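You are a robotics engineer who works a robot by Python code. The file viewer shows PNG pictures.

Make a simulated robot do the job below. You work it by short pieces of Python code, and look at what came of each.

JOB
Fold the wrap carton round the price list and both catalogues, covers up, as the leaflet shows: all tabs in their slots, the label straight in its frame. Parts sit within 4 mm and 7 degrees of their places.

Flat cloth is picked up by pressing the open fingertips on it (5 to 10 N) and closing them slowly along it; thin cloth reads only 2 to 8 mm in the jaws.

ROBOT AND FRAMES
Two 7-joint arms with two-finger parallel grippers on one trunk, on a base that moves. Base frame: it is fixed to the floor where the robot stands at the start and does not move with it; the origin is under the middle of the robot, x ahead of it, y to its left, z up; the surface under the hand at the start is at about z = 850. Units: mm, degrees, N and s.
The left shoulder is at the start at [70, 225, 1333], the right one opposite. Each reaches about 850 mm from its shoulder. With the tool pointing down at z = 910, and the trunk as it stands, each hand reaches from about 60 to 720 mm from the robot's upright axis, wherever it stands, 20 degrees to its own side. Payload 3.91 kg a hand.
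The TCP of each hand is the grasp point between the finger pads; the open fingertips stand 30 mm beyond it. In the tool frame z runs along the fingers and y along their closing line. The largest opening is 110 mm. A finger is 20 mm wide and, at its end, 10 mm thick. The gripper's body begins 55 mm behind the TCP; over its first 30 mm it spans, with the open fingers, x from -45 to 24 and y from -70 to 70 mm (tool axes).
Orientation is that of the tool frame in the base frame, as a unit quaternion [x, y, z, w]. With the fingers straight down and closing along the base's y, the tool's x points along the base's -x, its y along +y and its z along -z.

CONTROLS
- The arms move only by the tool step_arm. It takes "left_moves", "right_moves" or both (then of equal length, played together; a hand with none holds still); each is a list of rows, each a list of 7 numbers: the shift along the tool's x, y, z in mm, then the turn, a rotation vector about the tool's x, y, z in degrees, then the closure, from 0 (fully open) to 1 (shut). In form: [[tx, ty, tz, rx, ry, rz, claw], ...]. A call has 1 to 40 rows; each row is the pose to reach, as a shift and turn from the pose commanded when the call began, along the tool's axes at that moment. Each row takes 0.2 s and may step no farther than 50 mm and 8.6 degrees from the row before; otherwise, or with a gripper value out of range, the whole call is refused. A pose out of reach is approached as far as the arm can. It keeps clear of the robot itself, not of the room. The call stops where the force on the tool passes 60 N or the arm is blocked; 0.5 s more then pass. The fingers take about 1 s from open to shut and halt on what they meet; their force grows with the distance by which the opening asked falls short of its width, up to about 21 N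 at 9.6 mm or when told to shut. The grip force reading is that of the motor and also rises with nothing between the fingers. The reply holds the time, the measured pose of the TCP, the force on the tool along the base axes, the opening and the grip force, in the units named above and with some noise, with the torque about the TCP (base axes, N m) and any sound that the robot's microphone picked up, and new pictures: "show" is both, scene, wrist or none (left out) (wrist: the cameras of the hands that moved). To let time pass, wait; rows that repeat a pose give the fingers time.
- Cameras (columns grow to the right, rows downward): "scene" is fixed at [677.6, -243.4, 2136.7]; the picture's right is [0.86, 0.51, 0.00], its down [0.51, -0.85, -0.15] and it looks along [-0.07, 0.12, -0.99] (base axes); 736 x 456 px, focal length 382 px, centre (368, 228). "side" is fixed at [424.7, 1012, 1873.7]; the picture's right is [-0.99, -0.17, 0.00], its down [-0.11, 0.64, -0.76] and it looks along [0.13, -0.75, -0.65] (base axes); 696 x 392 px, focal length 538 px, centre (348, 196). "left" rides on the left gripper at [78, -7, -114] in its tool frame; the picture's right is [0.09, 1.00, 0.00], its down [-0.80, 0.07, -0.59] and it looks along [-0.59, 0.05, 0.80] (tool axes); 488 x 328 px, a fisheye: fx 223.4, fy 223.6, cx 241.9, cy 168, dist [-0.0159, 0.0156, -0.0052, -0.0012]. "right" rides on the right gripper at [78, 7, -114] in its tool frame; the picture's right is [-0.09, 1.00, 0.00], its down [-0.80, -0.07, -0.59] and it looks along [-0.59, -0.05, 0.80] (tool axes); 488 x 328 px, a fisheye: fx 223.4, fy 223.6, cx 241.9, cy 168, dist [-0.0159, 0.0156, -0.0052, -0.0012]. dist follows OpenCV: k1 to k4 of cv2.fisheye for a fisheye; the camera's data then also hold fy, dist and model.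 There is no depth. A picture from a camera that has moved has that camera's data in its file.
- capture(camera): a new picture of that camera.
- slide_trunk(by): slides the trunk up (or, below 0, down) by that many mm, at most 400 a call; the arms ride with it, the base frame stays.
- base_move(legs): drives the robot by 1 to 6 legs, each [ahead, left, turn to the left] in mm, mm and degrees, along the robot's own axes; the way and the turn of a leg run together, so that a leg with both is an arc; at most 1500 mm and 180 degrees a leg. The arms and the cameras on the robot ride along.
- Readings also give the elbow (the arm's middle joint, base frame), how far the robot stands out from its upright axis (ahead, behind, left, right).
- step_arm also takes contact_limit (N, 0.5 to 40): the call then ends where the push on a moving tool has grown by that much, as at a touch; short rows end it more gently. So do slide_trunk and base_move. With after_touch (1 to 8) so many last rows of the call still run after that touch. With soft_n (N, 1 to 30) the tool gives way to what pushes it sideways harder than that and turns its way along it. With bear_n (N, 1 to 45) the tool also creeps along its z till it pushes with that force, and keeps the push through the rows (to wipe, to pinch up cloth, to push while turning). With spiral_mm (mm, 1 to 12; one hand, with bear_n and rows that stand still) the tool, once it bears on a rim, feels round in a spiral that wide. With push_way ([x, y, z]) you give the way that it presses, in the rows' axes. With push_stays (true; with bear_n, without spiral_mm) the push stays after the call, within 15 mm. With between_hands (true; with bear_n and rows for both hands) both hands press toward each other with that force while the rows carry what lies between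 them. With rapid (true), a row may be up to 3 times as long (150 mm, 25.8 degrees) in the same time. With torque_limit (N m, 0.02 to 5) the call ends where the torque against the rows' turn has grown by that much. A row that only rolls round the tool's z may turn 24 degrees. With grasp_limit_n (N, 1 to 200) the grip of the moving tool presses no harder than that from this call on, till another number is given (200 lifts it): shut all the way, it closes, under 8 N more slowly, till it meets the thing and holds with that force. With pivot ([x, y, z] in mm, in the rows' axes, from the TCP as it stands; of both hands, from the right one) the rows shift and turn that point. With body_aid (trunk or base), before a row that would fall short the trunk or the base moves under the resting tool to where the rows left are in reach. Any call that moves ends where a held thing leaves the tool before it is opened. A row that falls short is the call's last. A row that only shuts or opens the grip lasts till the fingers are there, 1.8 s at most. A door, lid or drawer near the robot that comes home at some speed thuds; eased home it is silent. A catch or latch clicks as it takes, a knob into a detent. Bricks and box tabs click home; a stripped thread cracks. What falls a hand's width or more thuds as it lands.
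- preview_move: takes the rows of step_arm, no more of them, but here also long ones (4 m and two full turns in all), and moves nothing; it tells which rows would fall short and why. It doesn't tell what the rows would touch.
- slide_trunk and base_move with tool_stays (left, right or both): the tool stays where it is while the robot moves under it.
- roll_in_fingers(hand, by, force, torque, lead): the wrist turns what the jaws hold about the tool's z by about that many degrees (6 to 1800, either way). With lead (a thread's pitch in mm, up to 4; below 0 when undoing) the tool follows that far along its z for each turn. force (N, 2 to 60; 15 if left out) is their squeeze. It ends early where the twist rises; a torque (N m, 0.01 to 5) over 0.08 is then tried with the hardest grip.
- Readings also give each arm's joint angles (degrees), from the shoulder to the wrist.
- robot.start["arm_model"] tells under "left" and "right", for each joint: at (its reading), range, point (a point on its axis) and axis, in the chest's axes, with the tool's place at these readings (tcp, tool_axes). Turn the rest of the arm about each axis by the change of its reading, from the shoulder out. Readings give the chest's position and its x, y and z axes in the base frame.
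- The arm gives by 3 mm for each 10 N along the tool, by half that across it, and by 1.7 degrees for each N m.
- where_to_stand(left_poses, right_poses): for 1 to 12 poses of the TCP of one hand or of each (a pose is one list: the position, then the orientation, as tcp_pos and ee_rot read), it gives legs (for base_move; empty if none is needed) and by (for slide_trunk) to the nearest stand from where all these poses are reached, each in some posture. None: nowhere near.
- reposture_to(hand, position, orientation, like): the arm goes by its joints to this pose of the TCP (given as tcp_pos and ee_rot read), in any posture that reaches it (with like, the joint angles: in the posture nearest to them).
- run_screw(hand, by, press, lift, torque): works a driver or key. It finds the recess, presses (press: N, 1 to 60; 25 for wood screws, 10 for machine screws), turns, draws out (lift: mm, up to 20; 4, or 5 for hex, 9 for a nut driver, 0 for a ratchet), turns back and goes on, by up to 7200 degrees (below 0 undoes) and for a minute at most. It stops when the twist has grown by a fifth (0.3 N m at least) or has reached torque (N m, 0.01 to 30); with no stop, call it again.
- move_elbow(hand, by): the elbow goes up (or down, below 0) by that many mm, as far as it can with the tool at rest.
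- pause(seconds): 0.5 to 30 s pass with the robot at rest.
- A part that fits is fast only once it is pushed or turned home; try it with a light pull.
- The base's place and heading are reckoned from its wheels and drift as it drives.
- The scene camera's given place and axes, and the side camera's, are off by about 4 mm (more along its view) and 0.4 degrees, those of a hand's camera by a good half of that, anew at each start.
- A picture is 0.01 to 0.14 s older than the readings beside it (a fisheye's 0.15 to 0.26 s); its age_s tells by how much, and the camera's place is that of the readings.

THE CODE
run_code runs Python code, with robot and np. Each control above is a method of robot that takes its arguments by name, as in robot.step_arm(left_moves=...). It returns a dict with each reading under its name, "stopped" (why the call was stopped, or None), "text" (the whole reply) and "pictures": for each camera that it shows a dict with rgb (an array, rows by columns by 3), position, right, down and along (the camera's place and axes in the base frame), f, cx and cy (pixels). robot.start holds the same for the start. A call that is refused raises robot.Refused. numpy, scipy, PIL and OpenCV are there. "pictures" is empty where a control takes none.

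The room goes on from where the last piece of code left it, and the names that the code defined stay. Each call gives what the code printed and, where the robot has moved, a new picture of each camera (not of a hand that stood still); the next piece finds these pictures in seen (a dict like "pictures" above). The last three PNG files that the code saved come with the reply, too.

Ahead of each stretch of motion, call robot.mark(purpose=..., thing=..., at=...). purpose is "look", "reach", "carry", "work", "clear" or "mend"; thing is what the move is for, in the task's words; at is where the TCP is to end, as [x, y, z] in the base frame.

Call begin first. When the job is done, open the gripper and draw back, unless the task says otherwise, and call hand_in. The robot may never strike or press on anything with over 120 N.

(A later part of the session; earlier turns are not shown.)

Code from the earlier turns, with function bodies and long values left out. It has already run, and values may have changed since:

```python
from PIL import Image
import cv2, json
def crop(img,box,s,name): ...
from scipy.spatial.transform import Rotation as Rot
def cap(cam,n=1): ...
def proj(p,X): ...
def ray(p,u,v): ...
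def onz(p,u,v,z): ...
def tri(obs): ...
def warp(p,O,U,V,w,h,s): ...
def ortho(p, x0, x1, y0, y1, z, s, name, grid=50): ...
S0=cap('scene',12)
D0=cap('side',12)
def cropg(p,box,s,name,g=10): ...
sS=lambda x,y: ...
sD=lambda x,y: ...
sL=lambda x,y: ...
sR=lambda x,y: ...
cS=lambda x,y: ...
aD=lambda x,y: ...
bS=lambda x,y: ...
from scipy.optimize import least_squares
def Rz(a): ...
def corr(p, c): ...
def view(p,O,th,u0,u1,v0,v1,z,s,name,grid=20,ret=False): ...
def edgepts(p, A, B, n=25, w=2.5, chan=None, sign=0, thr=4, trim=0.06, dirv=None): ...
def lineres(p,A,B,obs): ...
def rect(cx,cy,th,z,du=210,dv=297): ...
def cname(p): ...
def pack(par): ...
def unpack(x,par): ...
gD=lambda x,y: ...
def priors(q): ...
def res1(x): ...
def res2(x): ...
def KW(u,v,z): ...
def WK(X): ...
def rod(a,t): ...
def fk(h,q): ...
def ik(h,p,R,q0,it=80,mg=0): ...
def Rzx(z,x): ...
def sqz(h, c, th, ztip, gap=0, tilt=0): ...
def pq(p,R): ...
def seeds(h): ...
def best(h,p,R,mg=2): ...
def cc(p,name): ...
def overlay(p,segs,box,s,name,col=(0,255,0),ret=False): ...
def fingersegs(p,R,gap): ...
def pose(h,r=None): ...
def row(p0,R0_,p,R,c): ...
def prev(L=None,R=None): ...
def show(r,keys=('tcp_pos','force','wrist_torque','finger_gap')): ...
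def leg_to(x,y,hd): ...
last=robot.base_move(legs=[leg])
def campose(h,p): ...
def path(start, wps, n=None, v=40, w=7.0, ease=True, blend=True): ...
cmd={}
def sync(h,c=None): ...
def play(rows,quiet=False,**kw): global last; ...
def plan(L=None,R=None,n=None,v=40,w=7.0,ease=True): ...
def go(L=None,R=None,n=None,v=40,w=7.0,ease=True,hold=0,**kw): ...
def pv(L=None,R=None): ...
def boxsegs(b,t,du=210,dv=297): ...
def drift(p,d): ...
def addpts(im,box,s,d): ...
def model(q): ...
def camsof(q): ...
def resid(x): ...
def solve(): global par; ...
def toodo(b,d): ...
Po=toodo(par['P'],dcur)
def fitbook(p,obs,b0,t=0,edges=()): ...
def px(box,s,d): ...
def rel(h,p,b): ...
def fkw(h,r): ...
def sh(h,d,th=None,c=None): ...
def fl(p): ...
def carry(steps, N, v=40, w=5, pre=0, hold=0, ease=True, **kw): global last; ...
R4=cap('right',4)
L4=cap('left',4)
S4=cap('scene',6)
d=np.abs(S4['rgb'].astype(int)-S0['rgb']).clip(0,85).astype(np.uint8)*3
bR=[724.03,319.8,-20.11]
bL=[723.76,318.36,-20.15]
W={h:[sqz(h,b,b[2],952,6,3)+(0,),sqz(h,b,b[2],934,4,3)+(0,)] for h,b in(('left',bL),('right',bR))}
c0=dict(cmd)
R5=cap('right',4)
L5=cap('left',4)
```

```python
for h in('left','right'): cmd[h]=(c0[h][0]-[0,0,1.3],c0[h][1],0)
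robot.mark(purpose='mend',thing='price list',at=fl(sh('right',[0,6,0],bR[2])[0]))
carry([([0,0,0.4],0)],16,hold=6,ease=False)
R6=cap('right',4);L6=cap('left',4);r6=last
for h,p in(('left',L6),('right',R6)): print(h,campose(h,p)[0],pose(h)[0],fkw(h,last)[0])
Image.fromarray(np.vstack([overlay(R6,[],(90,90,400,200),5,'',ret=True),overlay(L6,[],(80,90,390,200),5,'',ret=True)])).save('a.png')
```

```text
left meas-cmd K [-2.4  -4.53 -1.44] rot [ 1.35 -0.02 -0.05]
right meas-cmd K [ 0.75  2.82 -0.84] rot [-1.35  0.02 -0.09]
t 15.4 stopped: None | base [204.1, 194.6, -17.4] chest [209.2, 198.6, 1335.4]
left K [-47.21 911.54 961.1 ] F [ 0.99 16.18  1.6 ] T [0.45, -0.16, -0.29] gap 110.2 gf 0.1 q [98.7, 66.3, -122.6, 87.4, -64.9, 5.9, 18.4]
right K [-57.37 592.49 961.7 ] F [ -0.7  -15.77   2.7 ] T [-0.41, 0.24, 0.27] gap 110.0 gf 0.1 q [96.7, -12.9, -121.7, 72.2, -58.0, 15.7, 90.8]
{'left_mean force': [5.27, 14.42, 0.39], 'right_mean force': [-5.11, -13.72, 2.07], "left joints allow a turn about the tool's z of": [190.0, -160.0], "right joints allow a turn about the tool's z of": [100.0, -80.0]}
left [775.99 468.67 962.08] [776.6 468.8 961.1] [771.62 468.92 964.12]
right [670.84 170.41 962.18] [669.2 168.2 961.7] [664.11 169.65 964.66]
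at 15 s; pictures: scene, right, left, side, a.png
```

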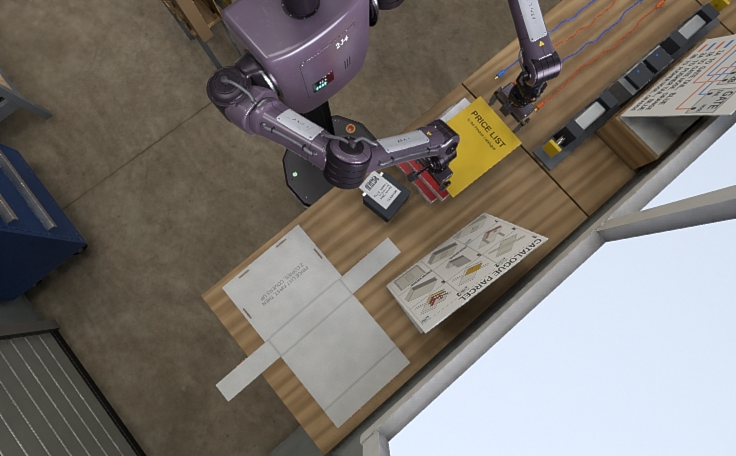

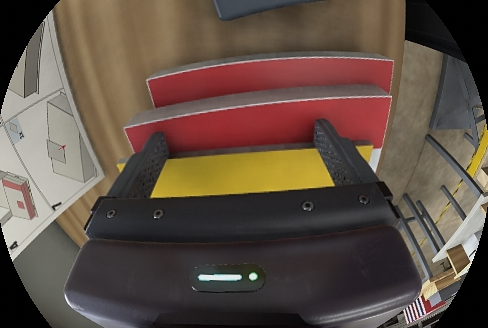

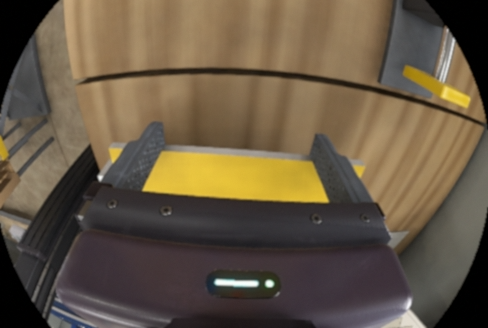

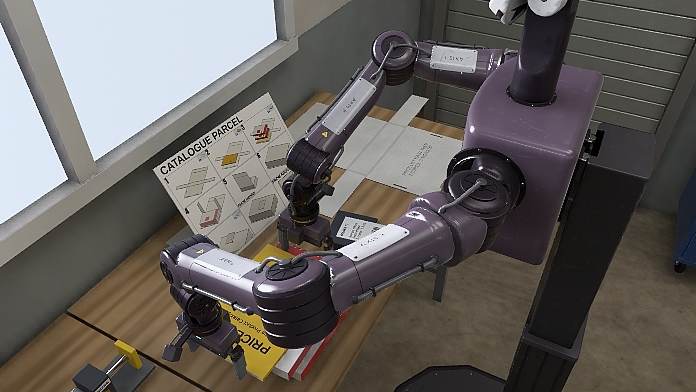

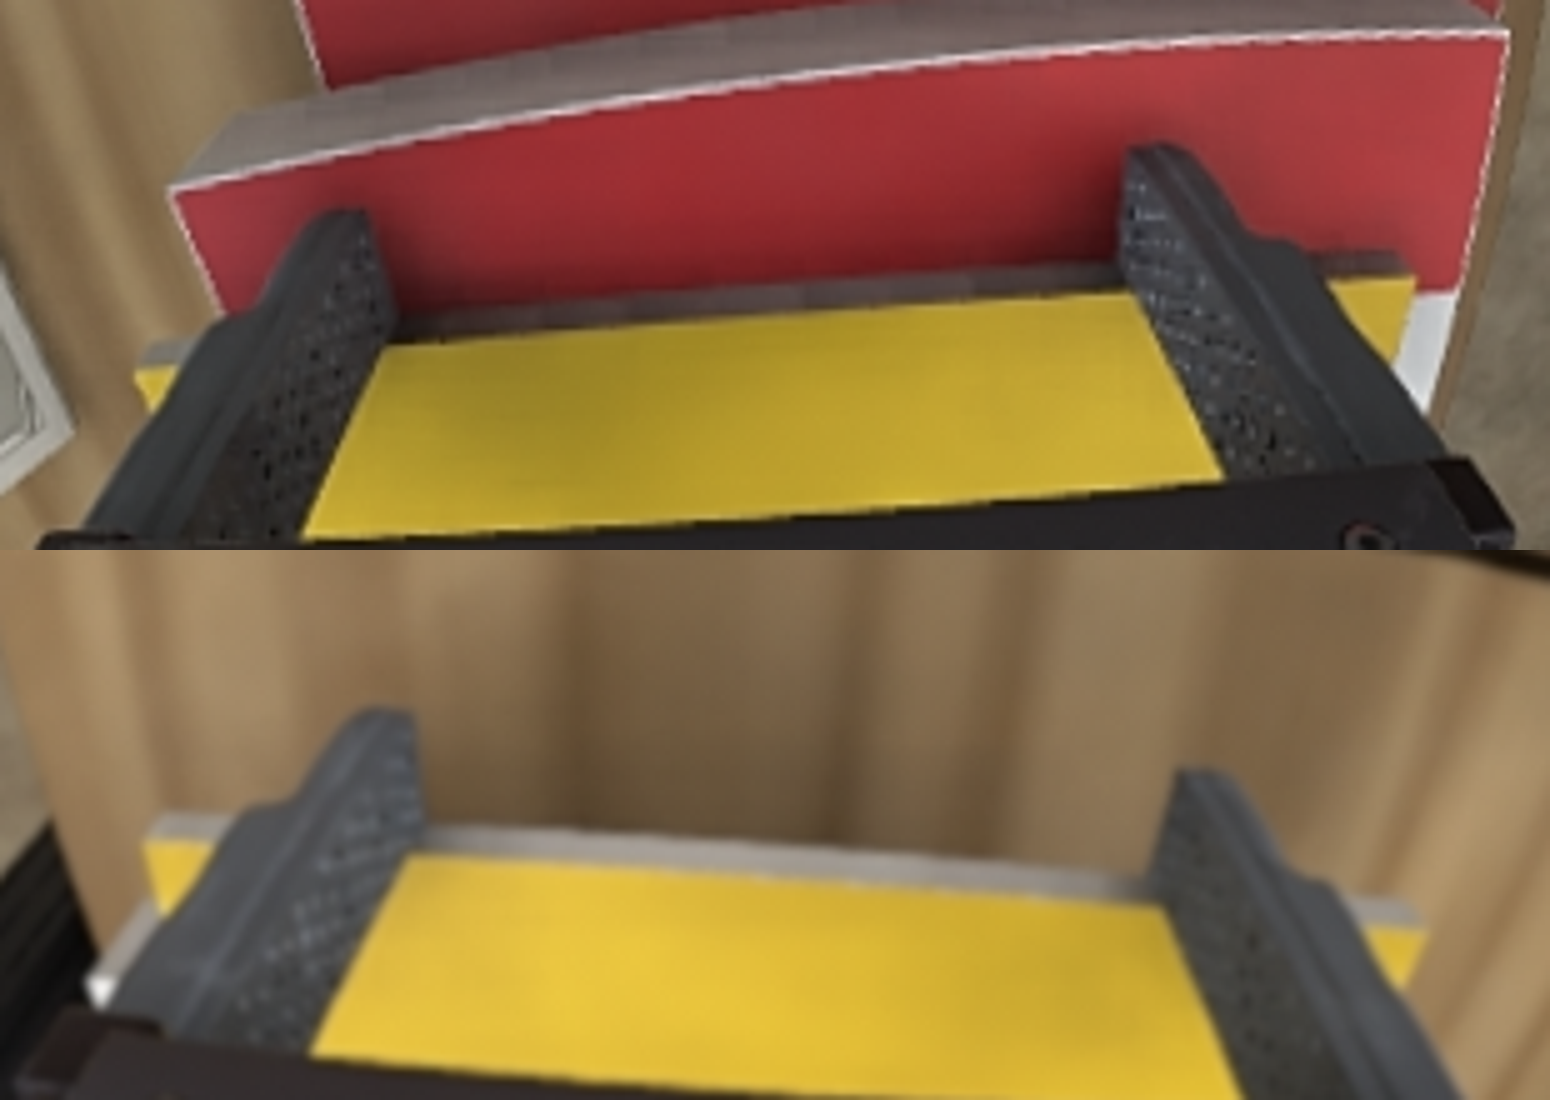

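```python
cmd['left']=sh('left',[0,-4.6,0],bR[2]);cmd['right']=sh('right',[0,5.3,0],bR[2])
robot.mark(purpose='carry',thing='price list',at=fl(sh('right',[0,0,10])[0]))
carry([([0,0,10],0)],16,v=2.5)
def look(name='a.png',n=3):
    R_=cap('right',n);L_=cap('left',n)
    Image.fromarray(np.vstack([overlay(R_,[],(90,90,400,200),5,'',ret=True),overlay(L_,[],(80,90,390,200),5,'',ret=True)])).save(name);return R_,L_
R7,L7=look()
```

```text
left meas-cmd K [-2.48 -0.44 -2.24] rot [ 1.21 -0.21 -0.21]
right meas-cmd K [ 0.54 -2.16 -2.64] rot [-1.49 -0.18  0.73]
t 17.1 stopped: None | base [204.1, 194.6, -17.4] chest [209.9, 198.5, 1335.3]
left K [-47.46 911.03 970.3 ] F [ 1.42 15.16 -1.9 ] T [0.39, -0.28, -0.44] gap 109.8 gf 0.1 q [99.9, 67.1, -122.0, 88.4, -66.4, 5.8, 18.2]
right K [-57.37 592.8  969.9 ] F [ -1.17 -14.98  -0.4 ] T [-0.42, 0.15, 0.82] gap 110.0 gf 0.0 q [97.8, -12.3, -120.9, 73.5, -58.6, 15.8, 90.5]
{"left joints allow a turn about the tool's z of": [190.0, -160.0], "right joints allow a turn about the tool's z of": [100.0, -80.0]}
at 17 s; pictures: scene, right, left, side, a.png
```

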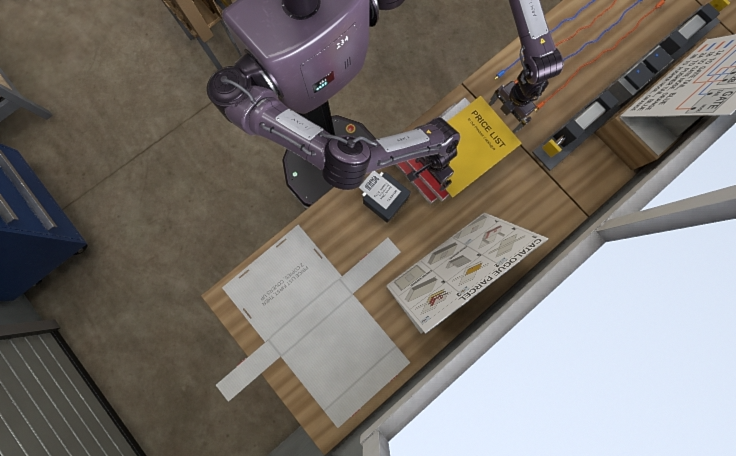

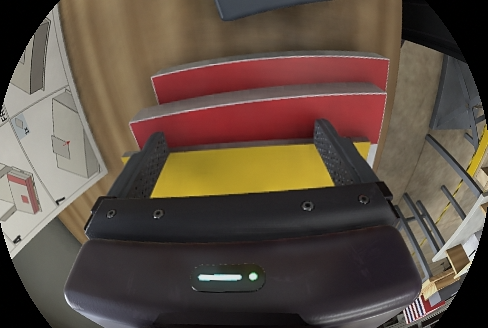

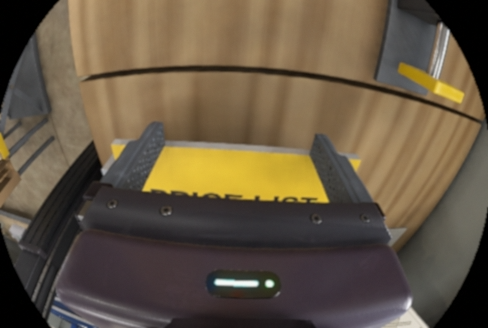

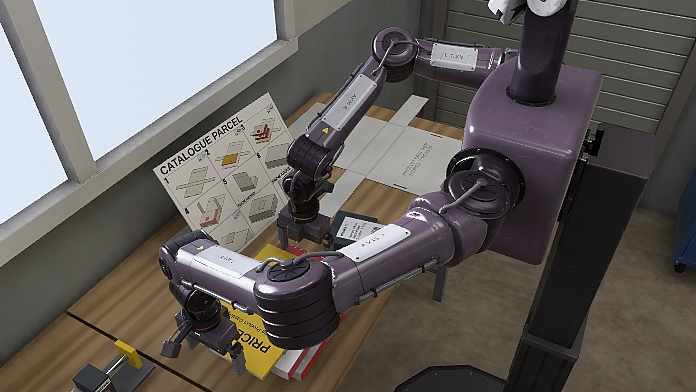

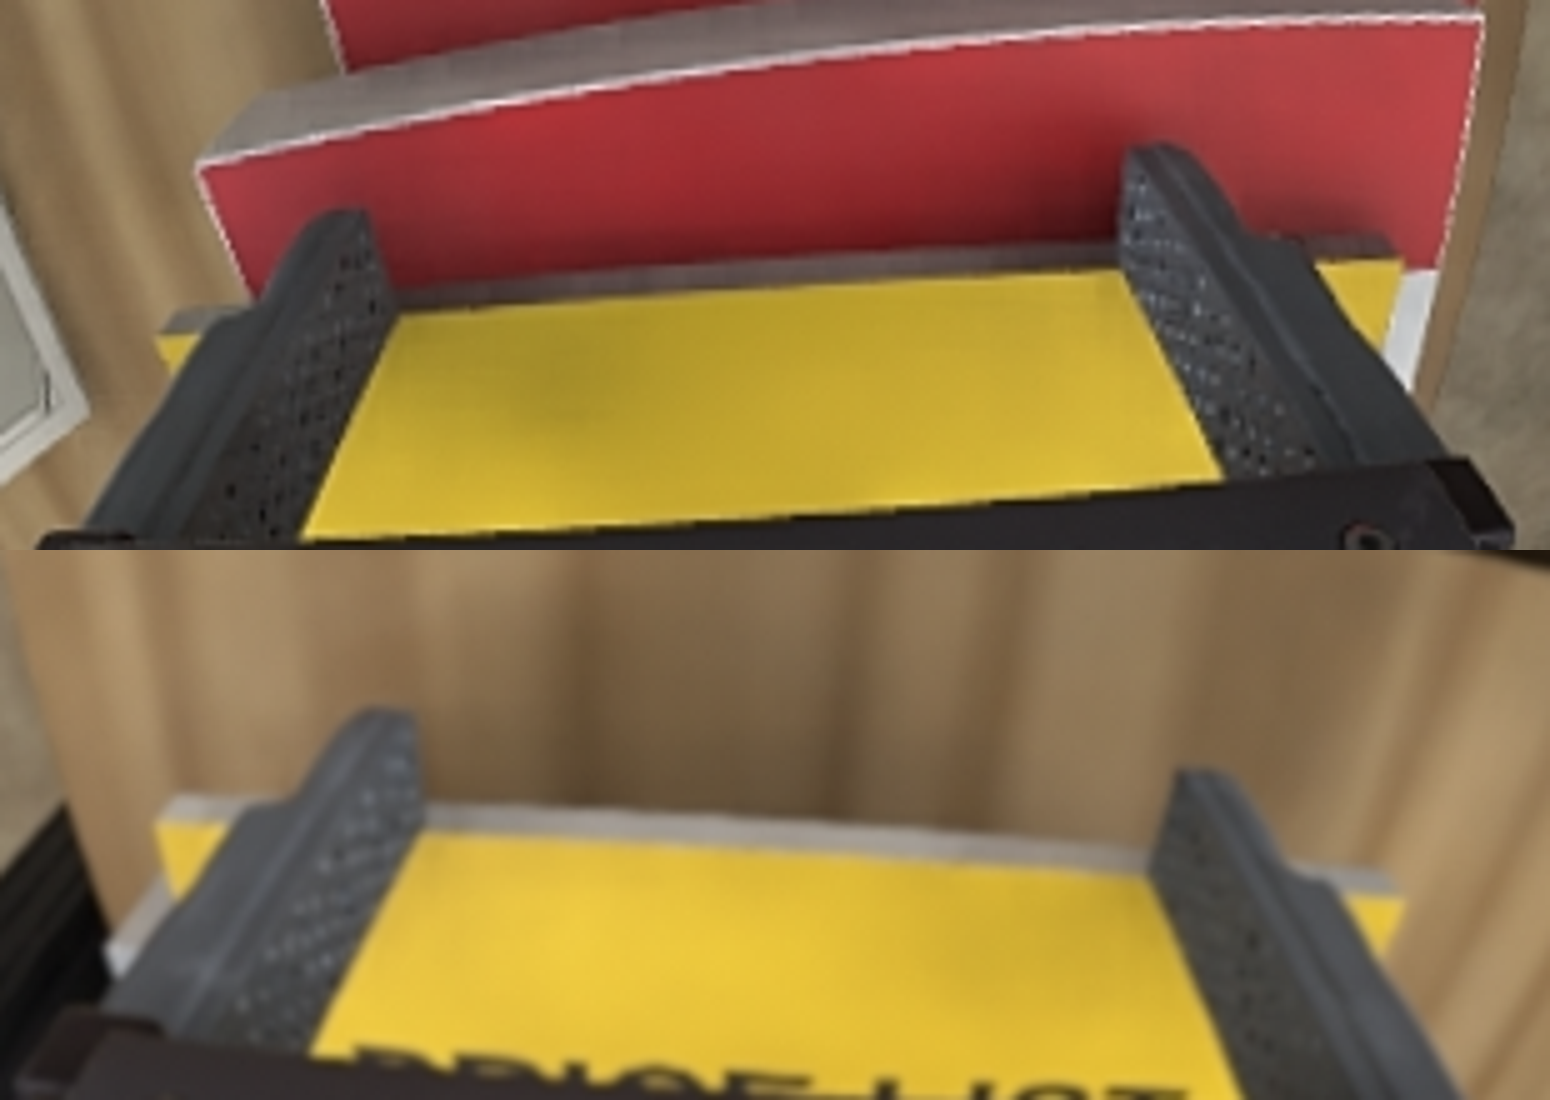

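```python
r7=last
for h,p,o in[('right',R5,px((90,90),5,{'fr':(139,389),'nr':(1403,295)})),('right',R6,px((90,90),5,{'fr':(134,369),'nr':(1417,276)})),('right',R7,px((90,90),5,{'fr':(155,337),'nr':(1402,258)})),
             ('right',R6,px((90,90),5,{'fr':(165,186),'nr':(1511,30)})),('right',R7,px((90,90),5,{'fr':(194,163),'nr':(1486,13)})),
             ('left',L5,px((80,-20),5,{'nl':(142,863),'fl':(1409,953)})),('left',L6,px((80,-20),5,{'nl':(143,841),'fl':(1429,930)})),('left',L7,px((80,-20),5,{'nl':(156,820),'fl':(1406,900)}))]:
    b,e=fitbook(cc(p,h),o,list(Po)+[940],8);print(h,b,WK([b[0],b[1],b[3]]),rel(h,p,b))
D7=cap('side',6)
Image.fromarray(np.hstack([overlay(D0,[],(170,300,310,392),6,'',ret=True),overlay(D7,[],(170,300,310,392),6,'',ret=True)])).save('a.png')
def bright(p,g=2.2):
    q=dict(p);q['rgb']=np.clip(p['rgb']*g,0,255).astype(np.uint8);return q
Image.fromarray(np.hstack([overlay(bright(R4),[],(95,115,185,205),9,'',ret=True),overlay(bright(R4),[],(300,105,390,195),9,'',ret=True)])).save('b.png')
```

```text
right [723.63 320.05 -20.06 940.79] [-52.06 753.71 940.79] [  -0.48 -152.42   -7.42   -0.21]
right [724.84 320.21 -20.17 940.33] [-50.97 754.23 940.33] [   0.97 -148.38   -7.86   -0.02]
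right [721.88 321.17 -19.92 941.96] [-54.07 754.24 941.96] [   2.25 -148.43   -0.45    0.63]
right [692.46 296.03 -17.13 931.78] [-74.38 721.3  931.78] [  16.93 -115.58    0.7    -3.05]
right [688.66 297.5  -16.19 931.9 ] [-78.45 721.54 931.9 ] [  17.88 -116.28    9.62   -3.11]
left [722.67 317.81 -20.35 940.61] [-52.3  751.29 940.61] [ -0.19 152.86  -8.47   0.27]
left [722.95 318.66 -20.04 941.  ] [-52.29 752.18 941.  ] [ -1.62 148.18  -8.6   -0.06]
left [722.59 317.24 -20.11 943.43] [-52.19 750.72 943.43] [ -0.36 148.24  -1.27  -0.29]
at 17 s; pictures: a.png, b.png
```

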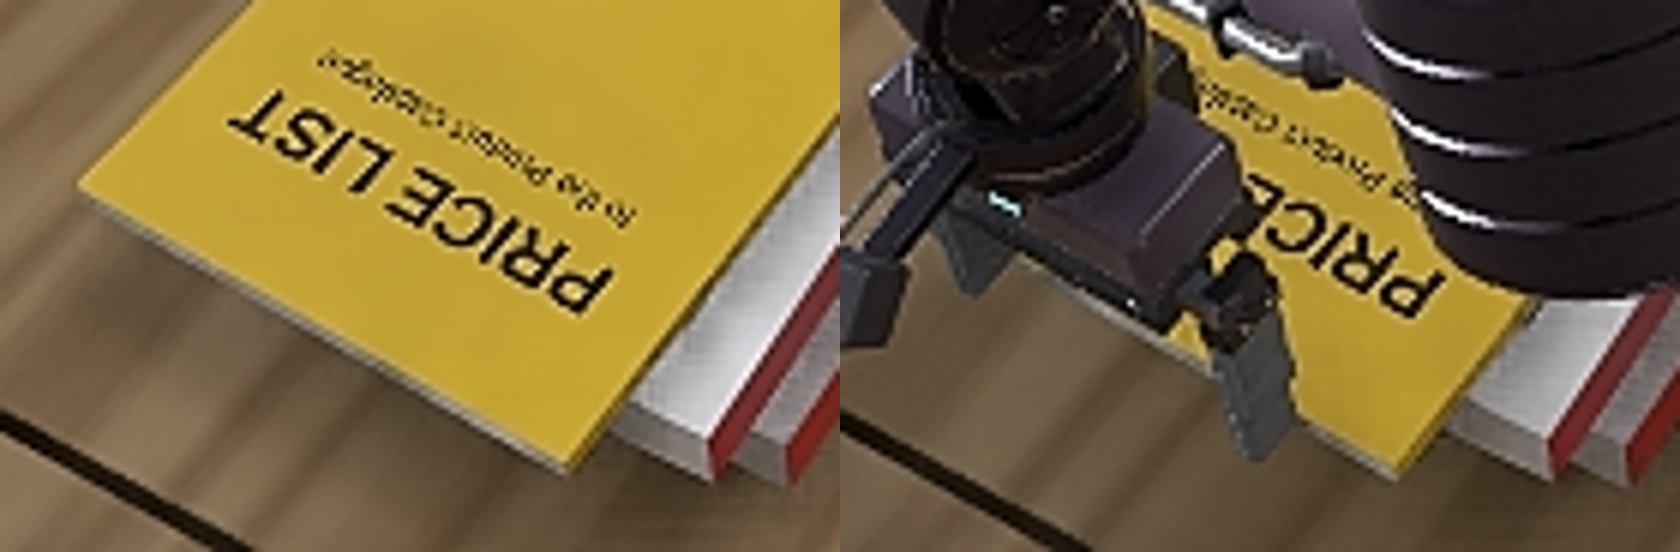

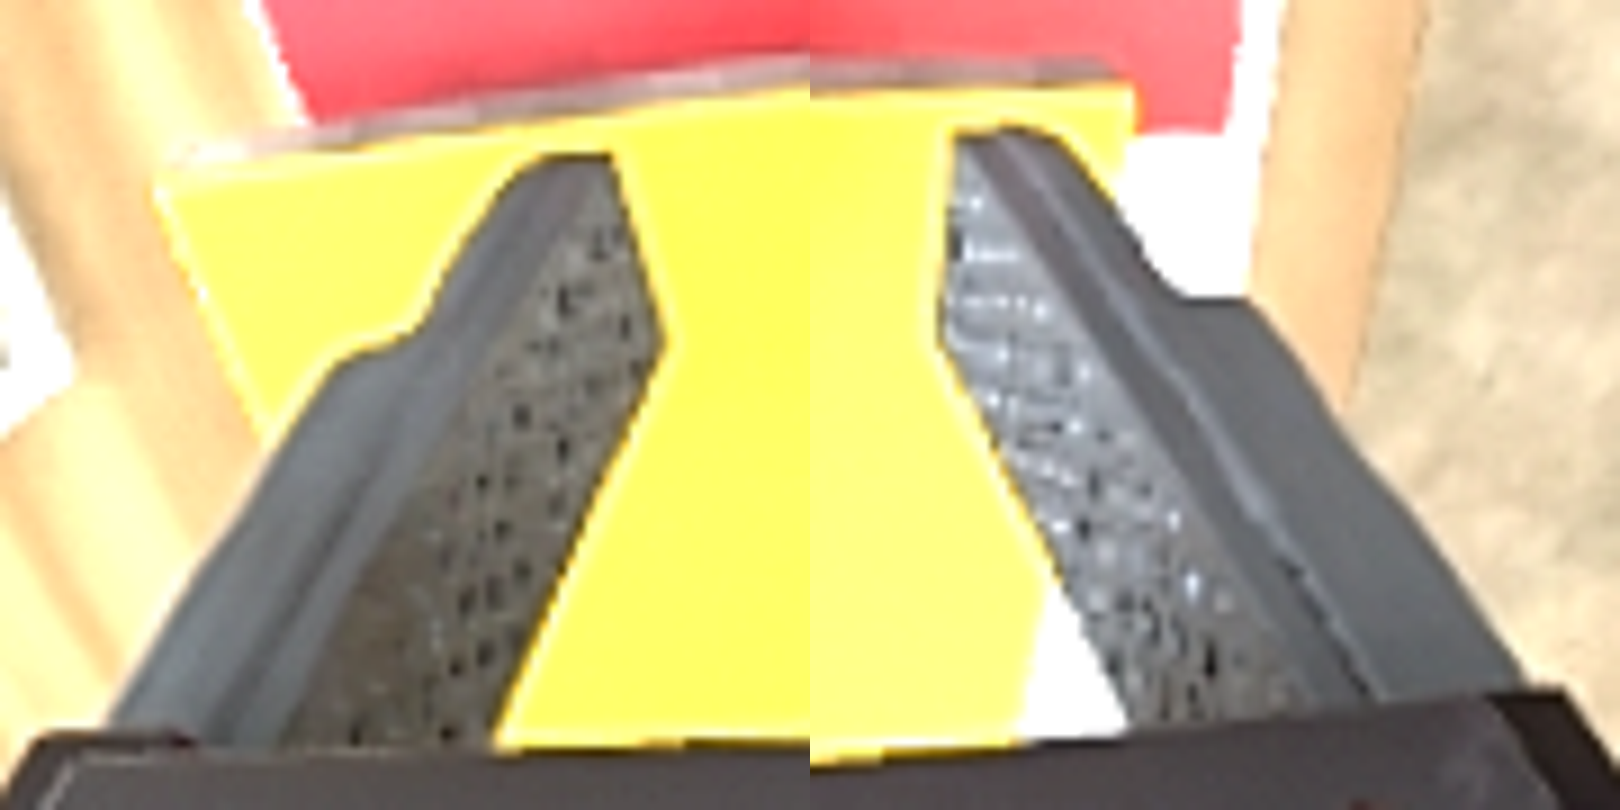

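```python
def pad(h,c,th,ztip,gap=0,tilt=12,du=0):
    sg=1 if h=='left' else -1;t=np.radians(tilt)
    R=Rz(th)@Rzx([0,-sg*np.sin(t),-np.cos(t)],[-1,0,0])
    e=np.array([c[0],c[1],ztip])+Rz(th)@[du,sg*(148.5+gap),0]
    return e-R@[0,sg*55,30],R,0
bR=[723.7,320.2,-20.1];bL=[723.0,318.0,-20.15]
W={}
for h,b,sg in(('left',bL,1),('right',bR,-1)):
    W[h]=[sh(h,[0,sg*8,-2],b[2]),sh(h,[0,sg*10,12],b[2]),pad(h,b,b[2],966,12)]
if pv(W['left'],W['right']):
    robot.mark(purpose='mend',thing='price list',at=fl(W['right'][-1][0]))
    rows={h:[sh(h,[0,sg*2,-2],bR[2]),W[h][0],W[h][1]]+path(W[h][1],[W[h][2]],13) for h,sg in(('left',1),('right',-1))}
    play(rows)
    R8=cap('right',4);L8=cap('left',4);r8=last
    for h,p in(('left',L8),('right',R8)): print(h,campose(h,p)[0],pose(h)[0],fkw(h,last)[0],cmd[h][0])
    Image.fromarray(np.vstack([overlay(cc(R8,'right'),boxsegs(bR+[940.3],8.3),(50,0,440,200),3,'',ret=True),overlay(cc(L8,'left'),boxsegs(bL+[940.3],8.3),(50,0,440,200),3,'',ret=True)])).save('a.png')
```

```text
every row is in reach
left meas-cmd K [-0.57 -6.73 -0.18] rot [ 0.24 -0.08  0.36]
right meas-cmd K [0.61 4.67 0.42] rot [ 0.13 -0.05 -0.17]
t 20.8 stopped: None | base [204.1, 194.6, -17.4] chest [209.2, 198.4, 1334.9]
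left K [ -48.05  857.69 1006.6 ] F [ 0.22 -0.03  0.2 ] T [-0.02, 0.0, 0.04] gap 110.0 gf 0.0 q [93.6, 70.0, -106.8, 92.7, -72.1, 11.4, 110.4]
right K [ -55.9  645.7 1007.2] F [-0.34  0.73  0.4 ] T [0.02, 0.0, -0.01] gap 110.0 gf 0.0 q [86.1, -7.9, -98.5, 69.0, -69.1, 1.2, 170.1]
{"left joints allow a turn about the tool's z of": [290.0, -60.0], "right joints allow a turn about the tool's z of": [10.0, -180.0]}
left [ 758.53  418.29 1006.31] [ 759.3  417.8 1006.6] [ 753.57  417.66 1009.37] [ 761.91  424.03 1006.78]
right [ 687.43  220.75 1007.22] [ 686.9  218.4 1007.2] [ 681.43  218.88 1009.09] [ 684.89  214.14 1006.78]
at 21 s; pictures: scene, right, left, side, a.png
```

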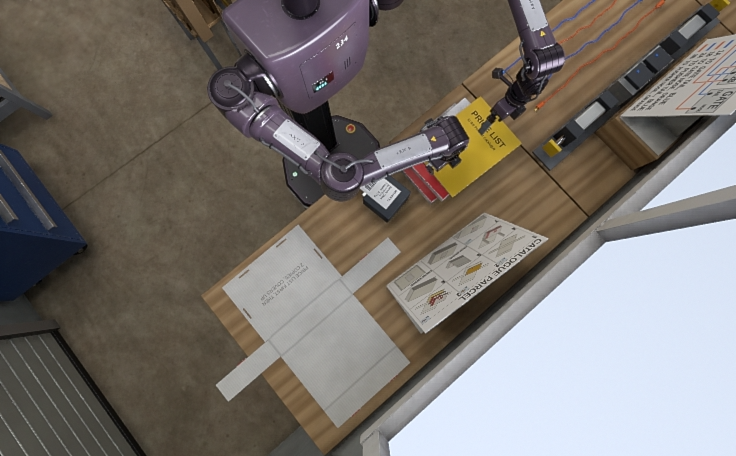

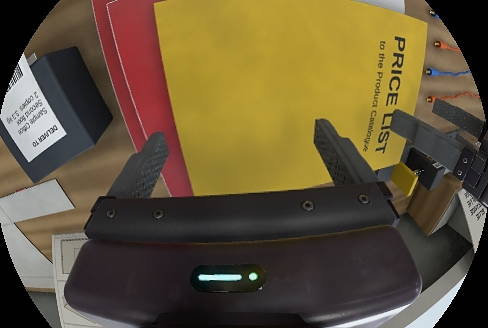

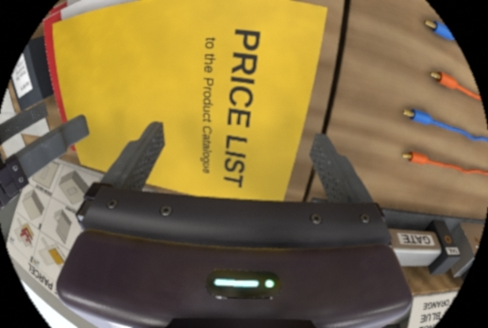

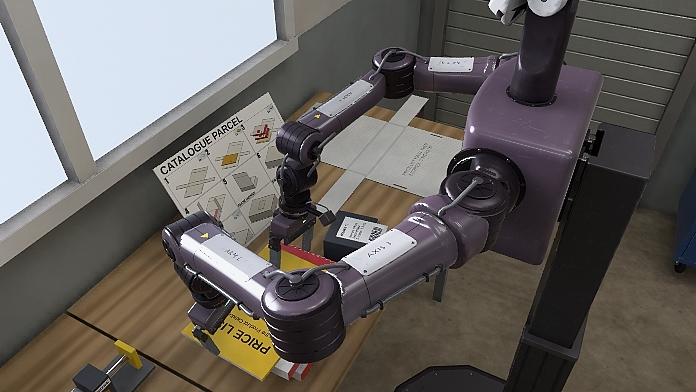

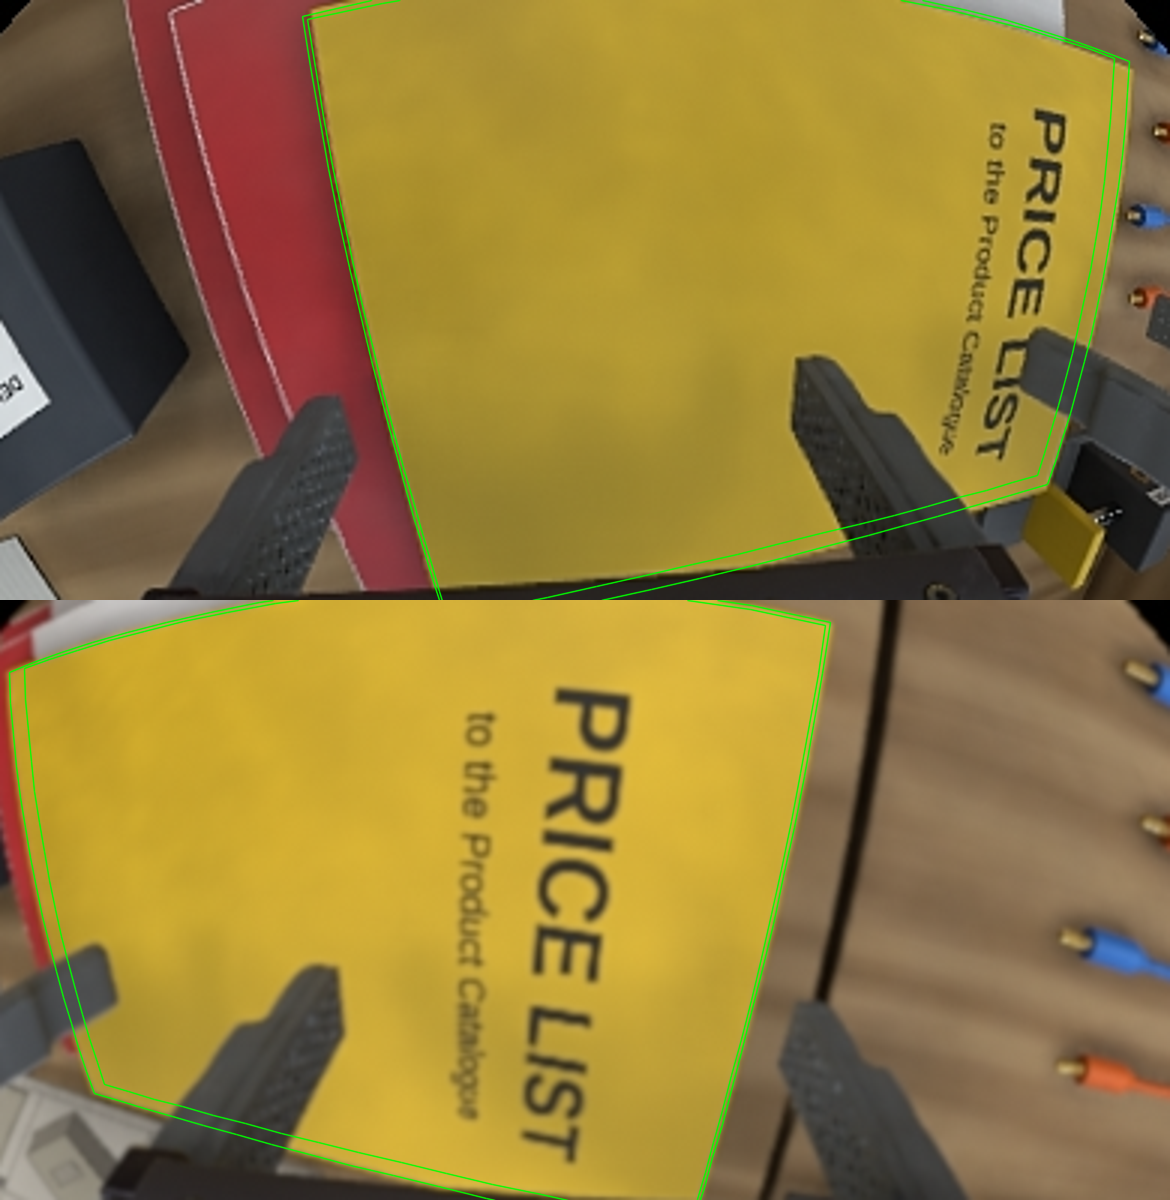

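```python
MASK={}
for h,polys in{'right':[[(150,128),(166,128),(173,153),(150,200),(98,200),(128,150)],[(311,115),(330,115),(352,134),(382,185),(330,190),(310,145)],[(85,193),(385,178),(488,328),(0,328)]],
               'left':[[(147,118),(167,118),(169,146),(145,195),(95,185),(125,138)],[(312,130),(329,130),(350,154),(382,203),(327,203),(306,155)],[(88,179),(385,196),(488,328),(0,328)]]}.items():
    m=np.zeros((328,488),np.uint8)
    for pl in polys: cv2.fillPoly(m,[np.array(pl,np.int32)],1)
    MASK[h]=cv2.dilate(m,np.ones((5,5),np.uint8))
def free(h,o): return [a for a in o if h not in MASK or not MASK[h][int(a[1][1]),int(a[1][0])]]
def autofit(p,h,segf,b0,chan,sign,prior,ws=(5,2.5,1.5),thr=3):
    b=np.array(b0,float);b0=b.copy()
    for w in ws:
        obs=[free(h,edgepts(p,A,B,n=max(4,int(np.linalg.norm(B-A)/7)),w=w,chan=chan,sign=sign,dirv=d,thr=thr,trim=min(0.2,5/np.linalg.norm(B-A)))) for A,B,d in segf(b)]
        f=lambda x:np.concatenate([lineres(p,A,B,o)/0.4 for (A,B,d),o in zip(segf(x),obs)]+[(x-b0)/prior])
        s=least_squares(f,b,loss='cauchy',f_scale=w);b=s.x
    return b,[len(o) for o in obs],np.median(np.abs(s.fun))*0.4
def booksegf(b,du=210,dv=297):
    R=Rz(b[2])
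    if len(b)>4: R=R@Rot.from_rotvec(np.radians([b[4],b[5],0])).as_matrix()
    c=np.array([b[0],b[1],b[3]]);T=lambda a,e:c+R@[a*du/2,e*dv/2,0]
    return [(T(-1,-1),T(-1,1),-R[:,0]),(T(-1,1),T(1,1),R[:,1]),(T(1,1),T(1,-1),R[:,0]),(T(1,-1),T(-1,-1),-R[:,1])]
B={}
for h,p in(('left',L8),('right',R8)):
    B[h],n,e=autofit(cc(p,h),h,booksegf,bR+[940.3],[0,1,-1],-1,[5,5,2,3]);print(h,B[h],n,e)
    cmd[h]=(campose(h,p)[0],cmd[h][1],0)
th=(B['left'][2]+B['right'][2])/2
W={h:[pad(h,B[h],th,948,6),pad(h,B[h],th,934.3,2.5)] for h in B}
if pv(W['left'],W['right']):
    robot.mark(purpose='reach',thing='price list',at=fl(W['right'][-1][0]))
    go(W['left'],W['right'],v=13)
    carry([([0,0,0],0)],14,hold=5,ease=False)
    R9,L9=look()
```

```text
left [723.47 317.97 -20.2  941.37] [20, 24, 6, 26] 0.10328572124829241
right [725.05 320.61 -20.95 941.34] [16, 24, 7, 25] 0.07918199125793669
every row is in reach
left meas-cmd K [-0.61  0.21 -0.88] rot [ 0.13 -0.17  0.09]
right meas-cmd K [-0.38 -2.08 -0.08] rot [-0.09 -0.03 -0.18]
t 22.0 stopped: None | base [204.1, 194.6, -17.4] chest [209.5, 198.4, 1335.7]
left K [-47.26 855.21 974.2 ] F [-1.36 -0.33  0.  ] T [0.04, 0.02, 0.03] gap 110.0 gf 0.0 q [91.4, 67.8, -110.3, 90.5, -66.7, 11.2, 109.9]
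right K [-56.21 649.27 975.  ] F [ 0.32  0.31 -0.3 ] T [0.03, -0.02, 0.01] gap 110.0 gf 0.1 q [80.6, -9.3, -97.7, 64.6, -68.6, -3.0, 166.4]
{"left joints allow a turn about the tool's z of": [290.0, -60.0], "right joints allow a turn about the tool's z of": [20.0, -170.0]}
left meas-cmd K [-0.1  -2.67 -1.28] rot [1.26 0.01 0.32]
right meas-cmd K [-0.7   1.18 -2.98] rot [-1.77  0.33 -0.22]
t 23.3 stopped: None | base [204.1, 194.6, -17.4] chest [210.2, 200.4, 1334.9]
left K [-46.75 852.33 973.8 ] F [ 1.38 13.68 -2.6 ] T [0.4, -0.15, -0.04] gap 110.1 gf 0.0 q [91.2, 67.6, -110.1, 91.6, -66.9, 9.6, 111.4]
right K [-56.52 652.53 972.1 ] F [ -2.12 -12.34   1.  ] T [-0.52, 0.26, 0.02] gap 110.1 gf 0.3 q [80.9, -11.6, -98.2, 61.6, -69.9, -2.5, 166.1]
{'left_mean force': [4.69, 10.63, -1.29], 'right_mean force': [-5.05, -10.31, 1.09], "left joints allow a turn about the tool's z of": [290.0, -60.0], "right joints allow a turn about the tool's z of": [20.0, -160.0]}
at 23 s; pictures: scene, right, left, side, a.png
```

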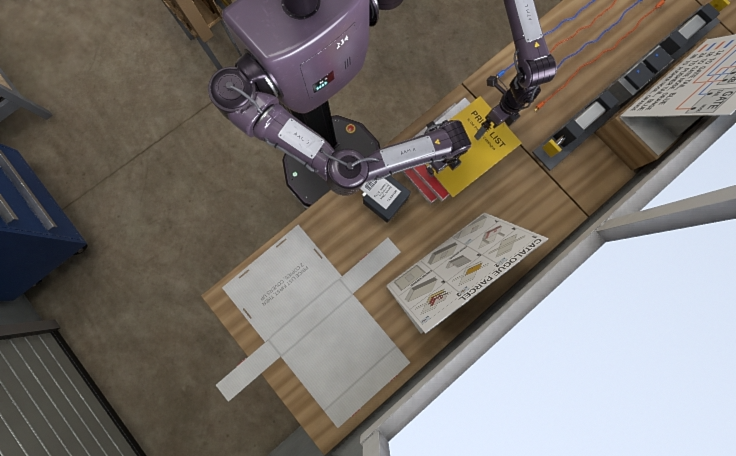

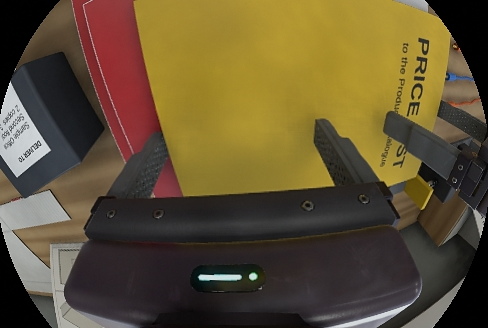

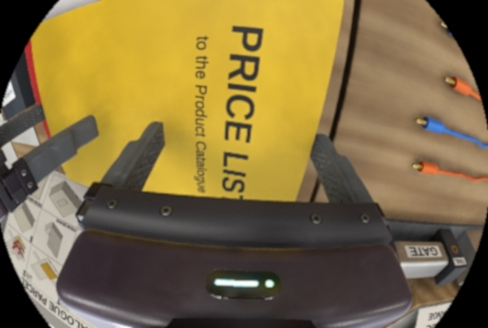

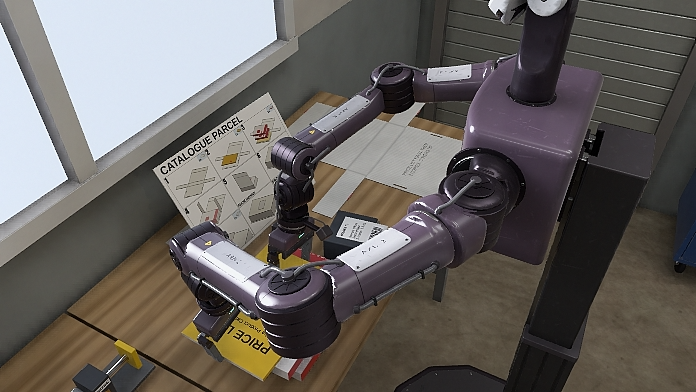

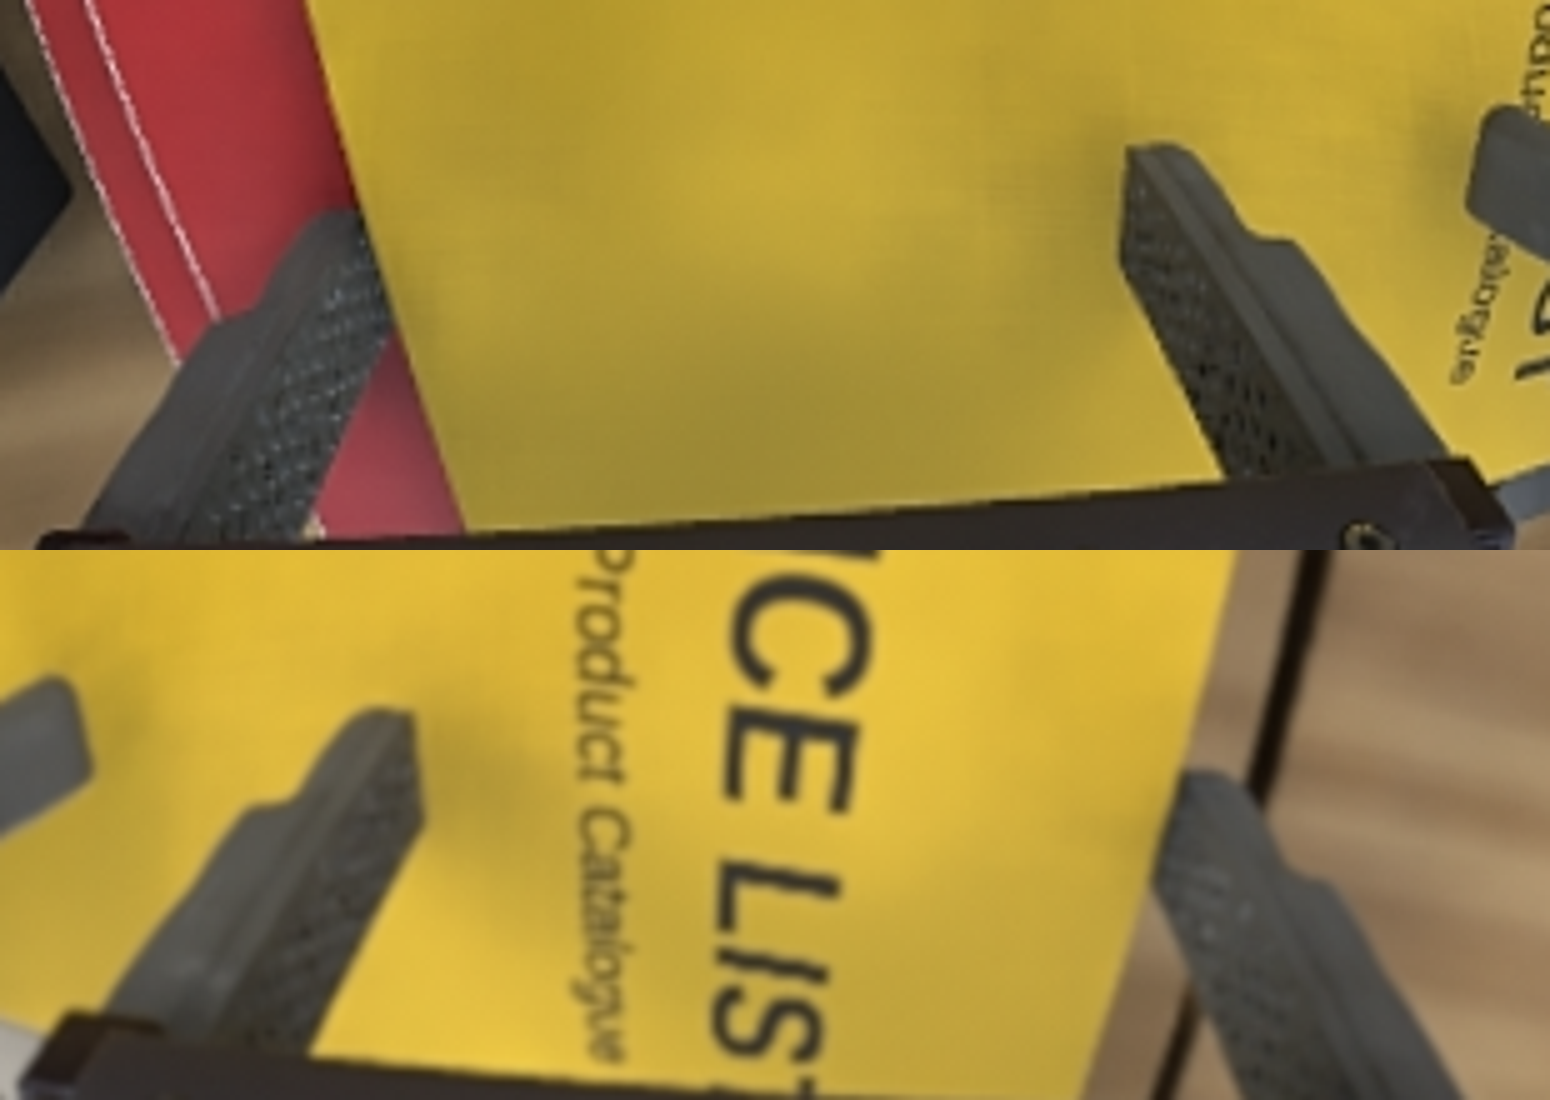

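```python
cmd['left']=sh('left',[0,-2.9,0],th);cmd['right']=sh('right',[0,3.2,0],th)
robot.mark(purpose='carry',thing='price list',at=fl(sh('right',[0,0,8])[0]))
carry([([0,0,8],0)],15,v=2.7)
R10,L10=look()
for h,p in(('left',L9),('right',R9),('left',L10),('right',R10)):
    print(h,autofit(cc(p,h),h,booksegf,list(B[h][:3])+[campose(h,p)[0][2]-33,0,0],[0,1,-1],-1,[5,5,2,5,2,2]),campose(h,p)[0])
```

```text
left meas-cmd K [-0.83 -1.   -1.08] rot [1.38 0.03 0.43]
right meas-cmd K [ 1.3  -2.17 -3.88] rot [-1.64  0.23 -0.23]
t 24.6 stopped: None | base [204.1, 194.6, -17.4] chest [211.9, 198.3, 1336.1]
left K [-47.62 851.11 982.  ] F [ 2.47 15.82 -2.3 ] T [0.48, -0.2, 0.0] gap 110.1 gf 0.2 q [92.0, 67.9, -109.5, 92.1, -68.2, 9.6, 111.8]
right K [-54.37 652.38 979.2 ] F [ -0.7  -15.14  -2.4 ] T [-0.45, 0.21, 0.13] gap 110.1 gf 0.6 q [81.4, -11.3, -97.6, 62.2, -70.6, -2.5, 166.4]
{"left joints allow a turn about the tool's z of": [290.0, -60.0], "right joints allow a turn about the tool's z of": [20.0, -160.0]}
left (array([723.1 , 317.86, -20.37, 942.69,   0.71,   0.34]), [8, 16, 5, 20], np.float64(0.09161068111127851)) [758.52 411.98 974.26]
right (array([724.17, 319.59, -20.22, 941.94,  -0.7 ,   0.07]), [5, 20, 7, 15], np.float64(0.09628791512923379)) [690.77 225.01 973.98]
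left (array([722.72, 317.38, -20.13, 948.05,   0.82,   0.42]), [8, 16, 4, 20], np.float64(0.06714954554394169)) [757.76 411.31 980.8 ]
right (array([725.32, 319.38, -20.06, 948.61,  -0.42,   0.1 ]), [4, 20, 7, 15], np.float64(0.09319372975274975)) [692.14 224.69 980.14]
at 25 s; pictures: scene, right, left, side, a.png
```

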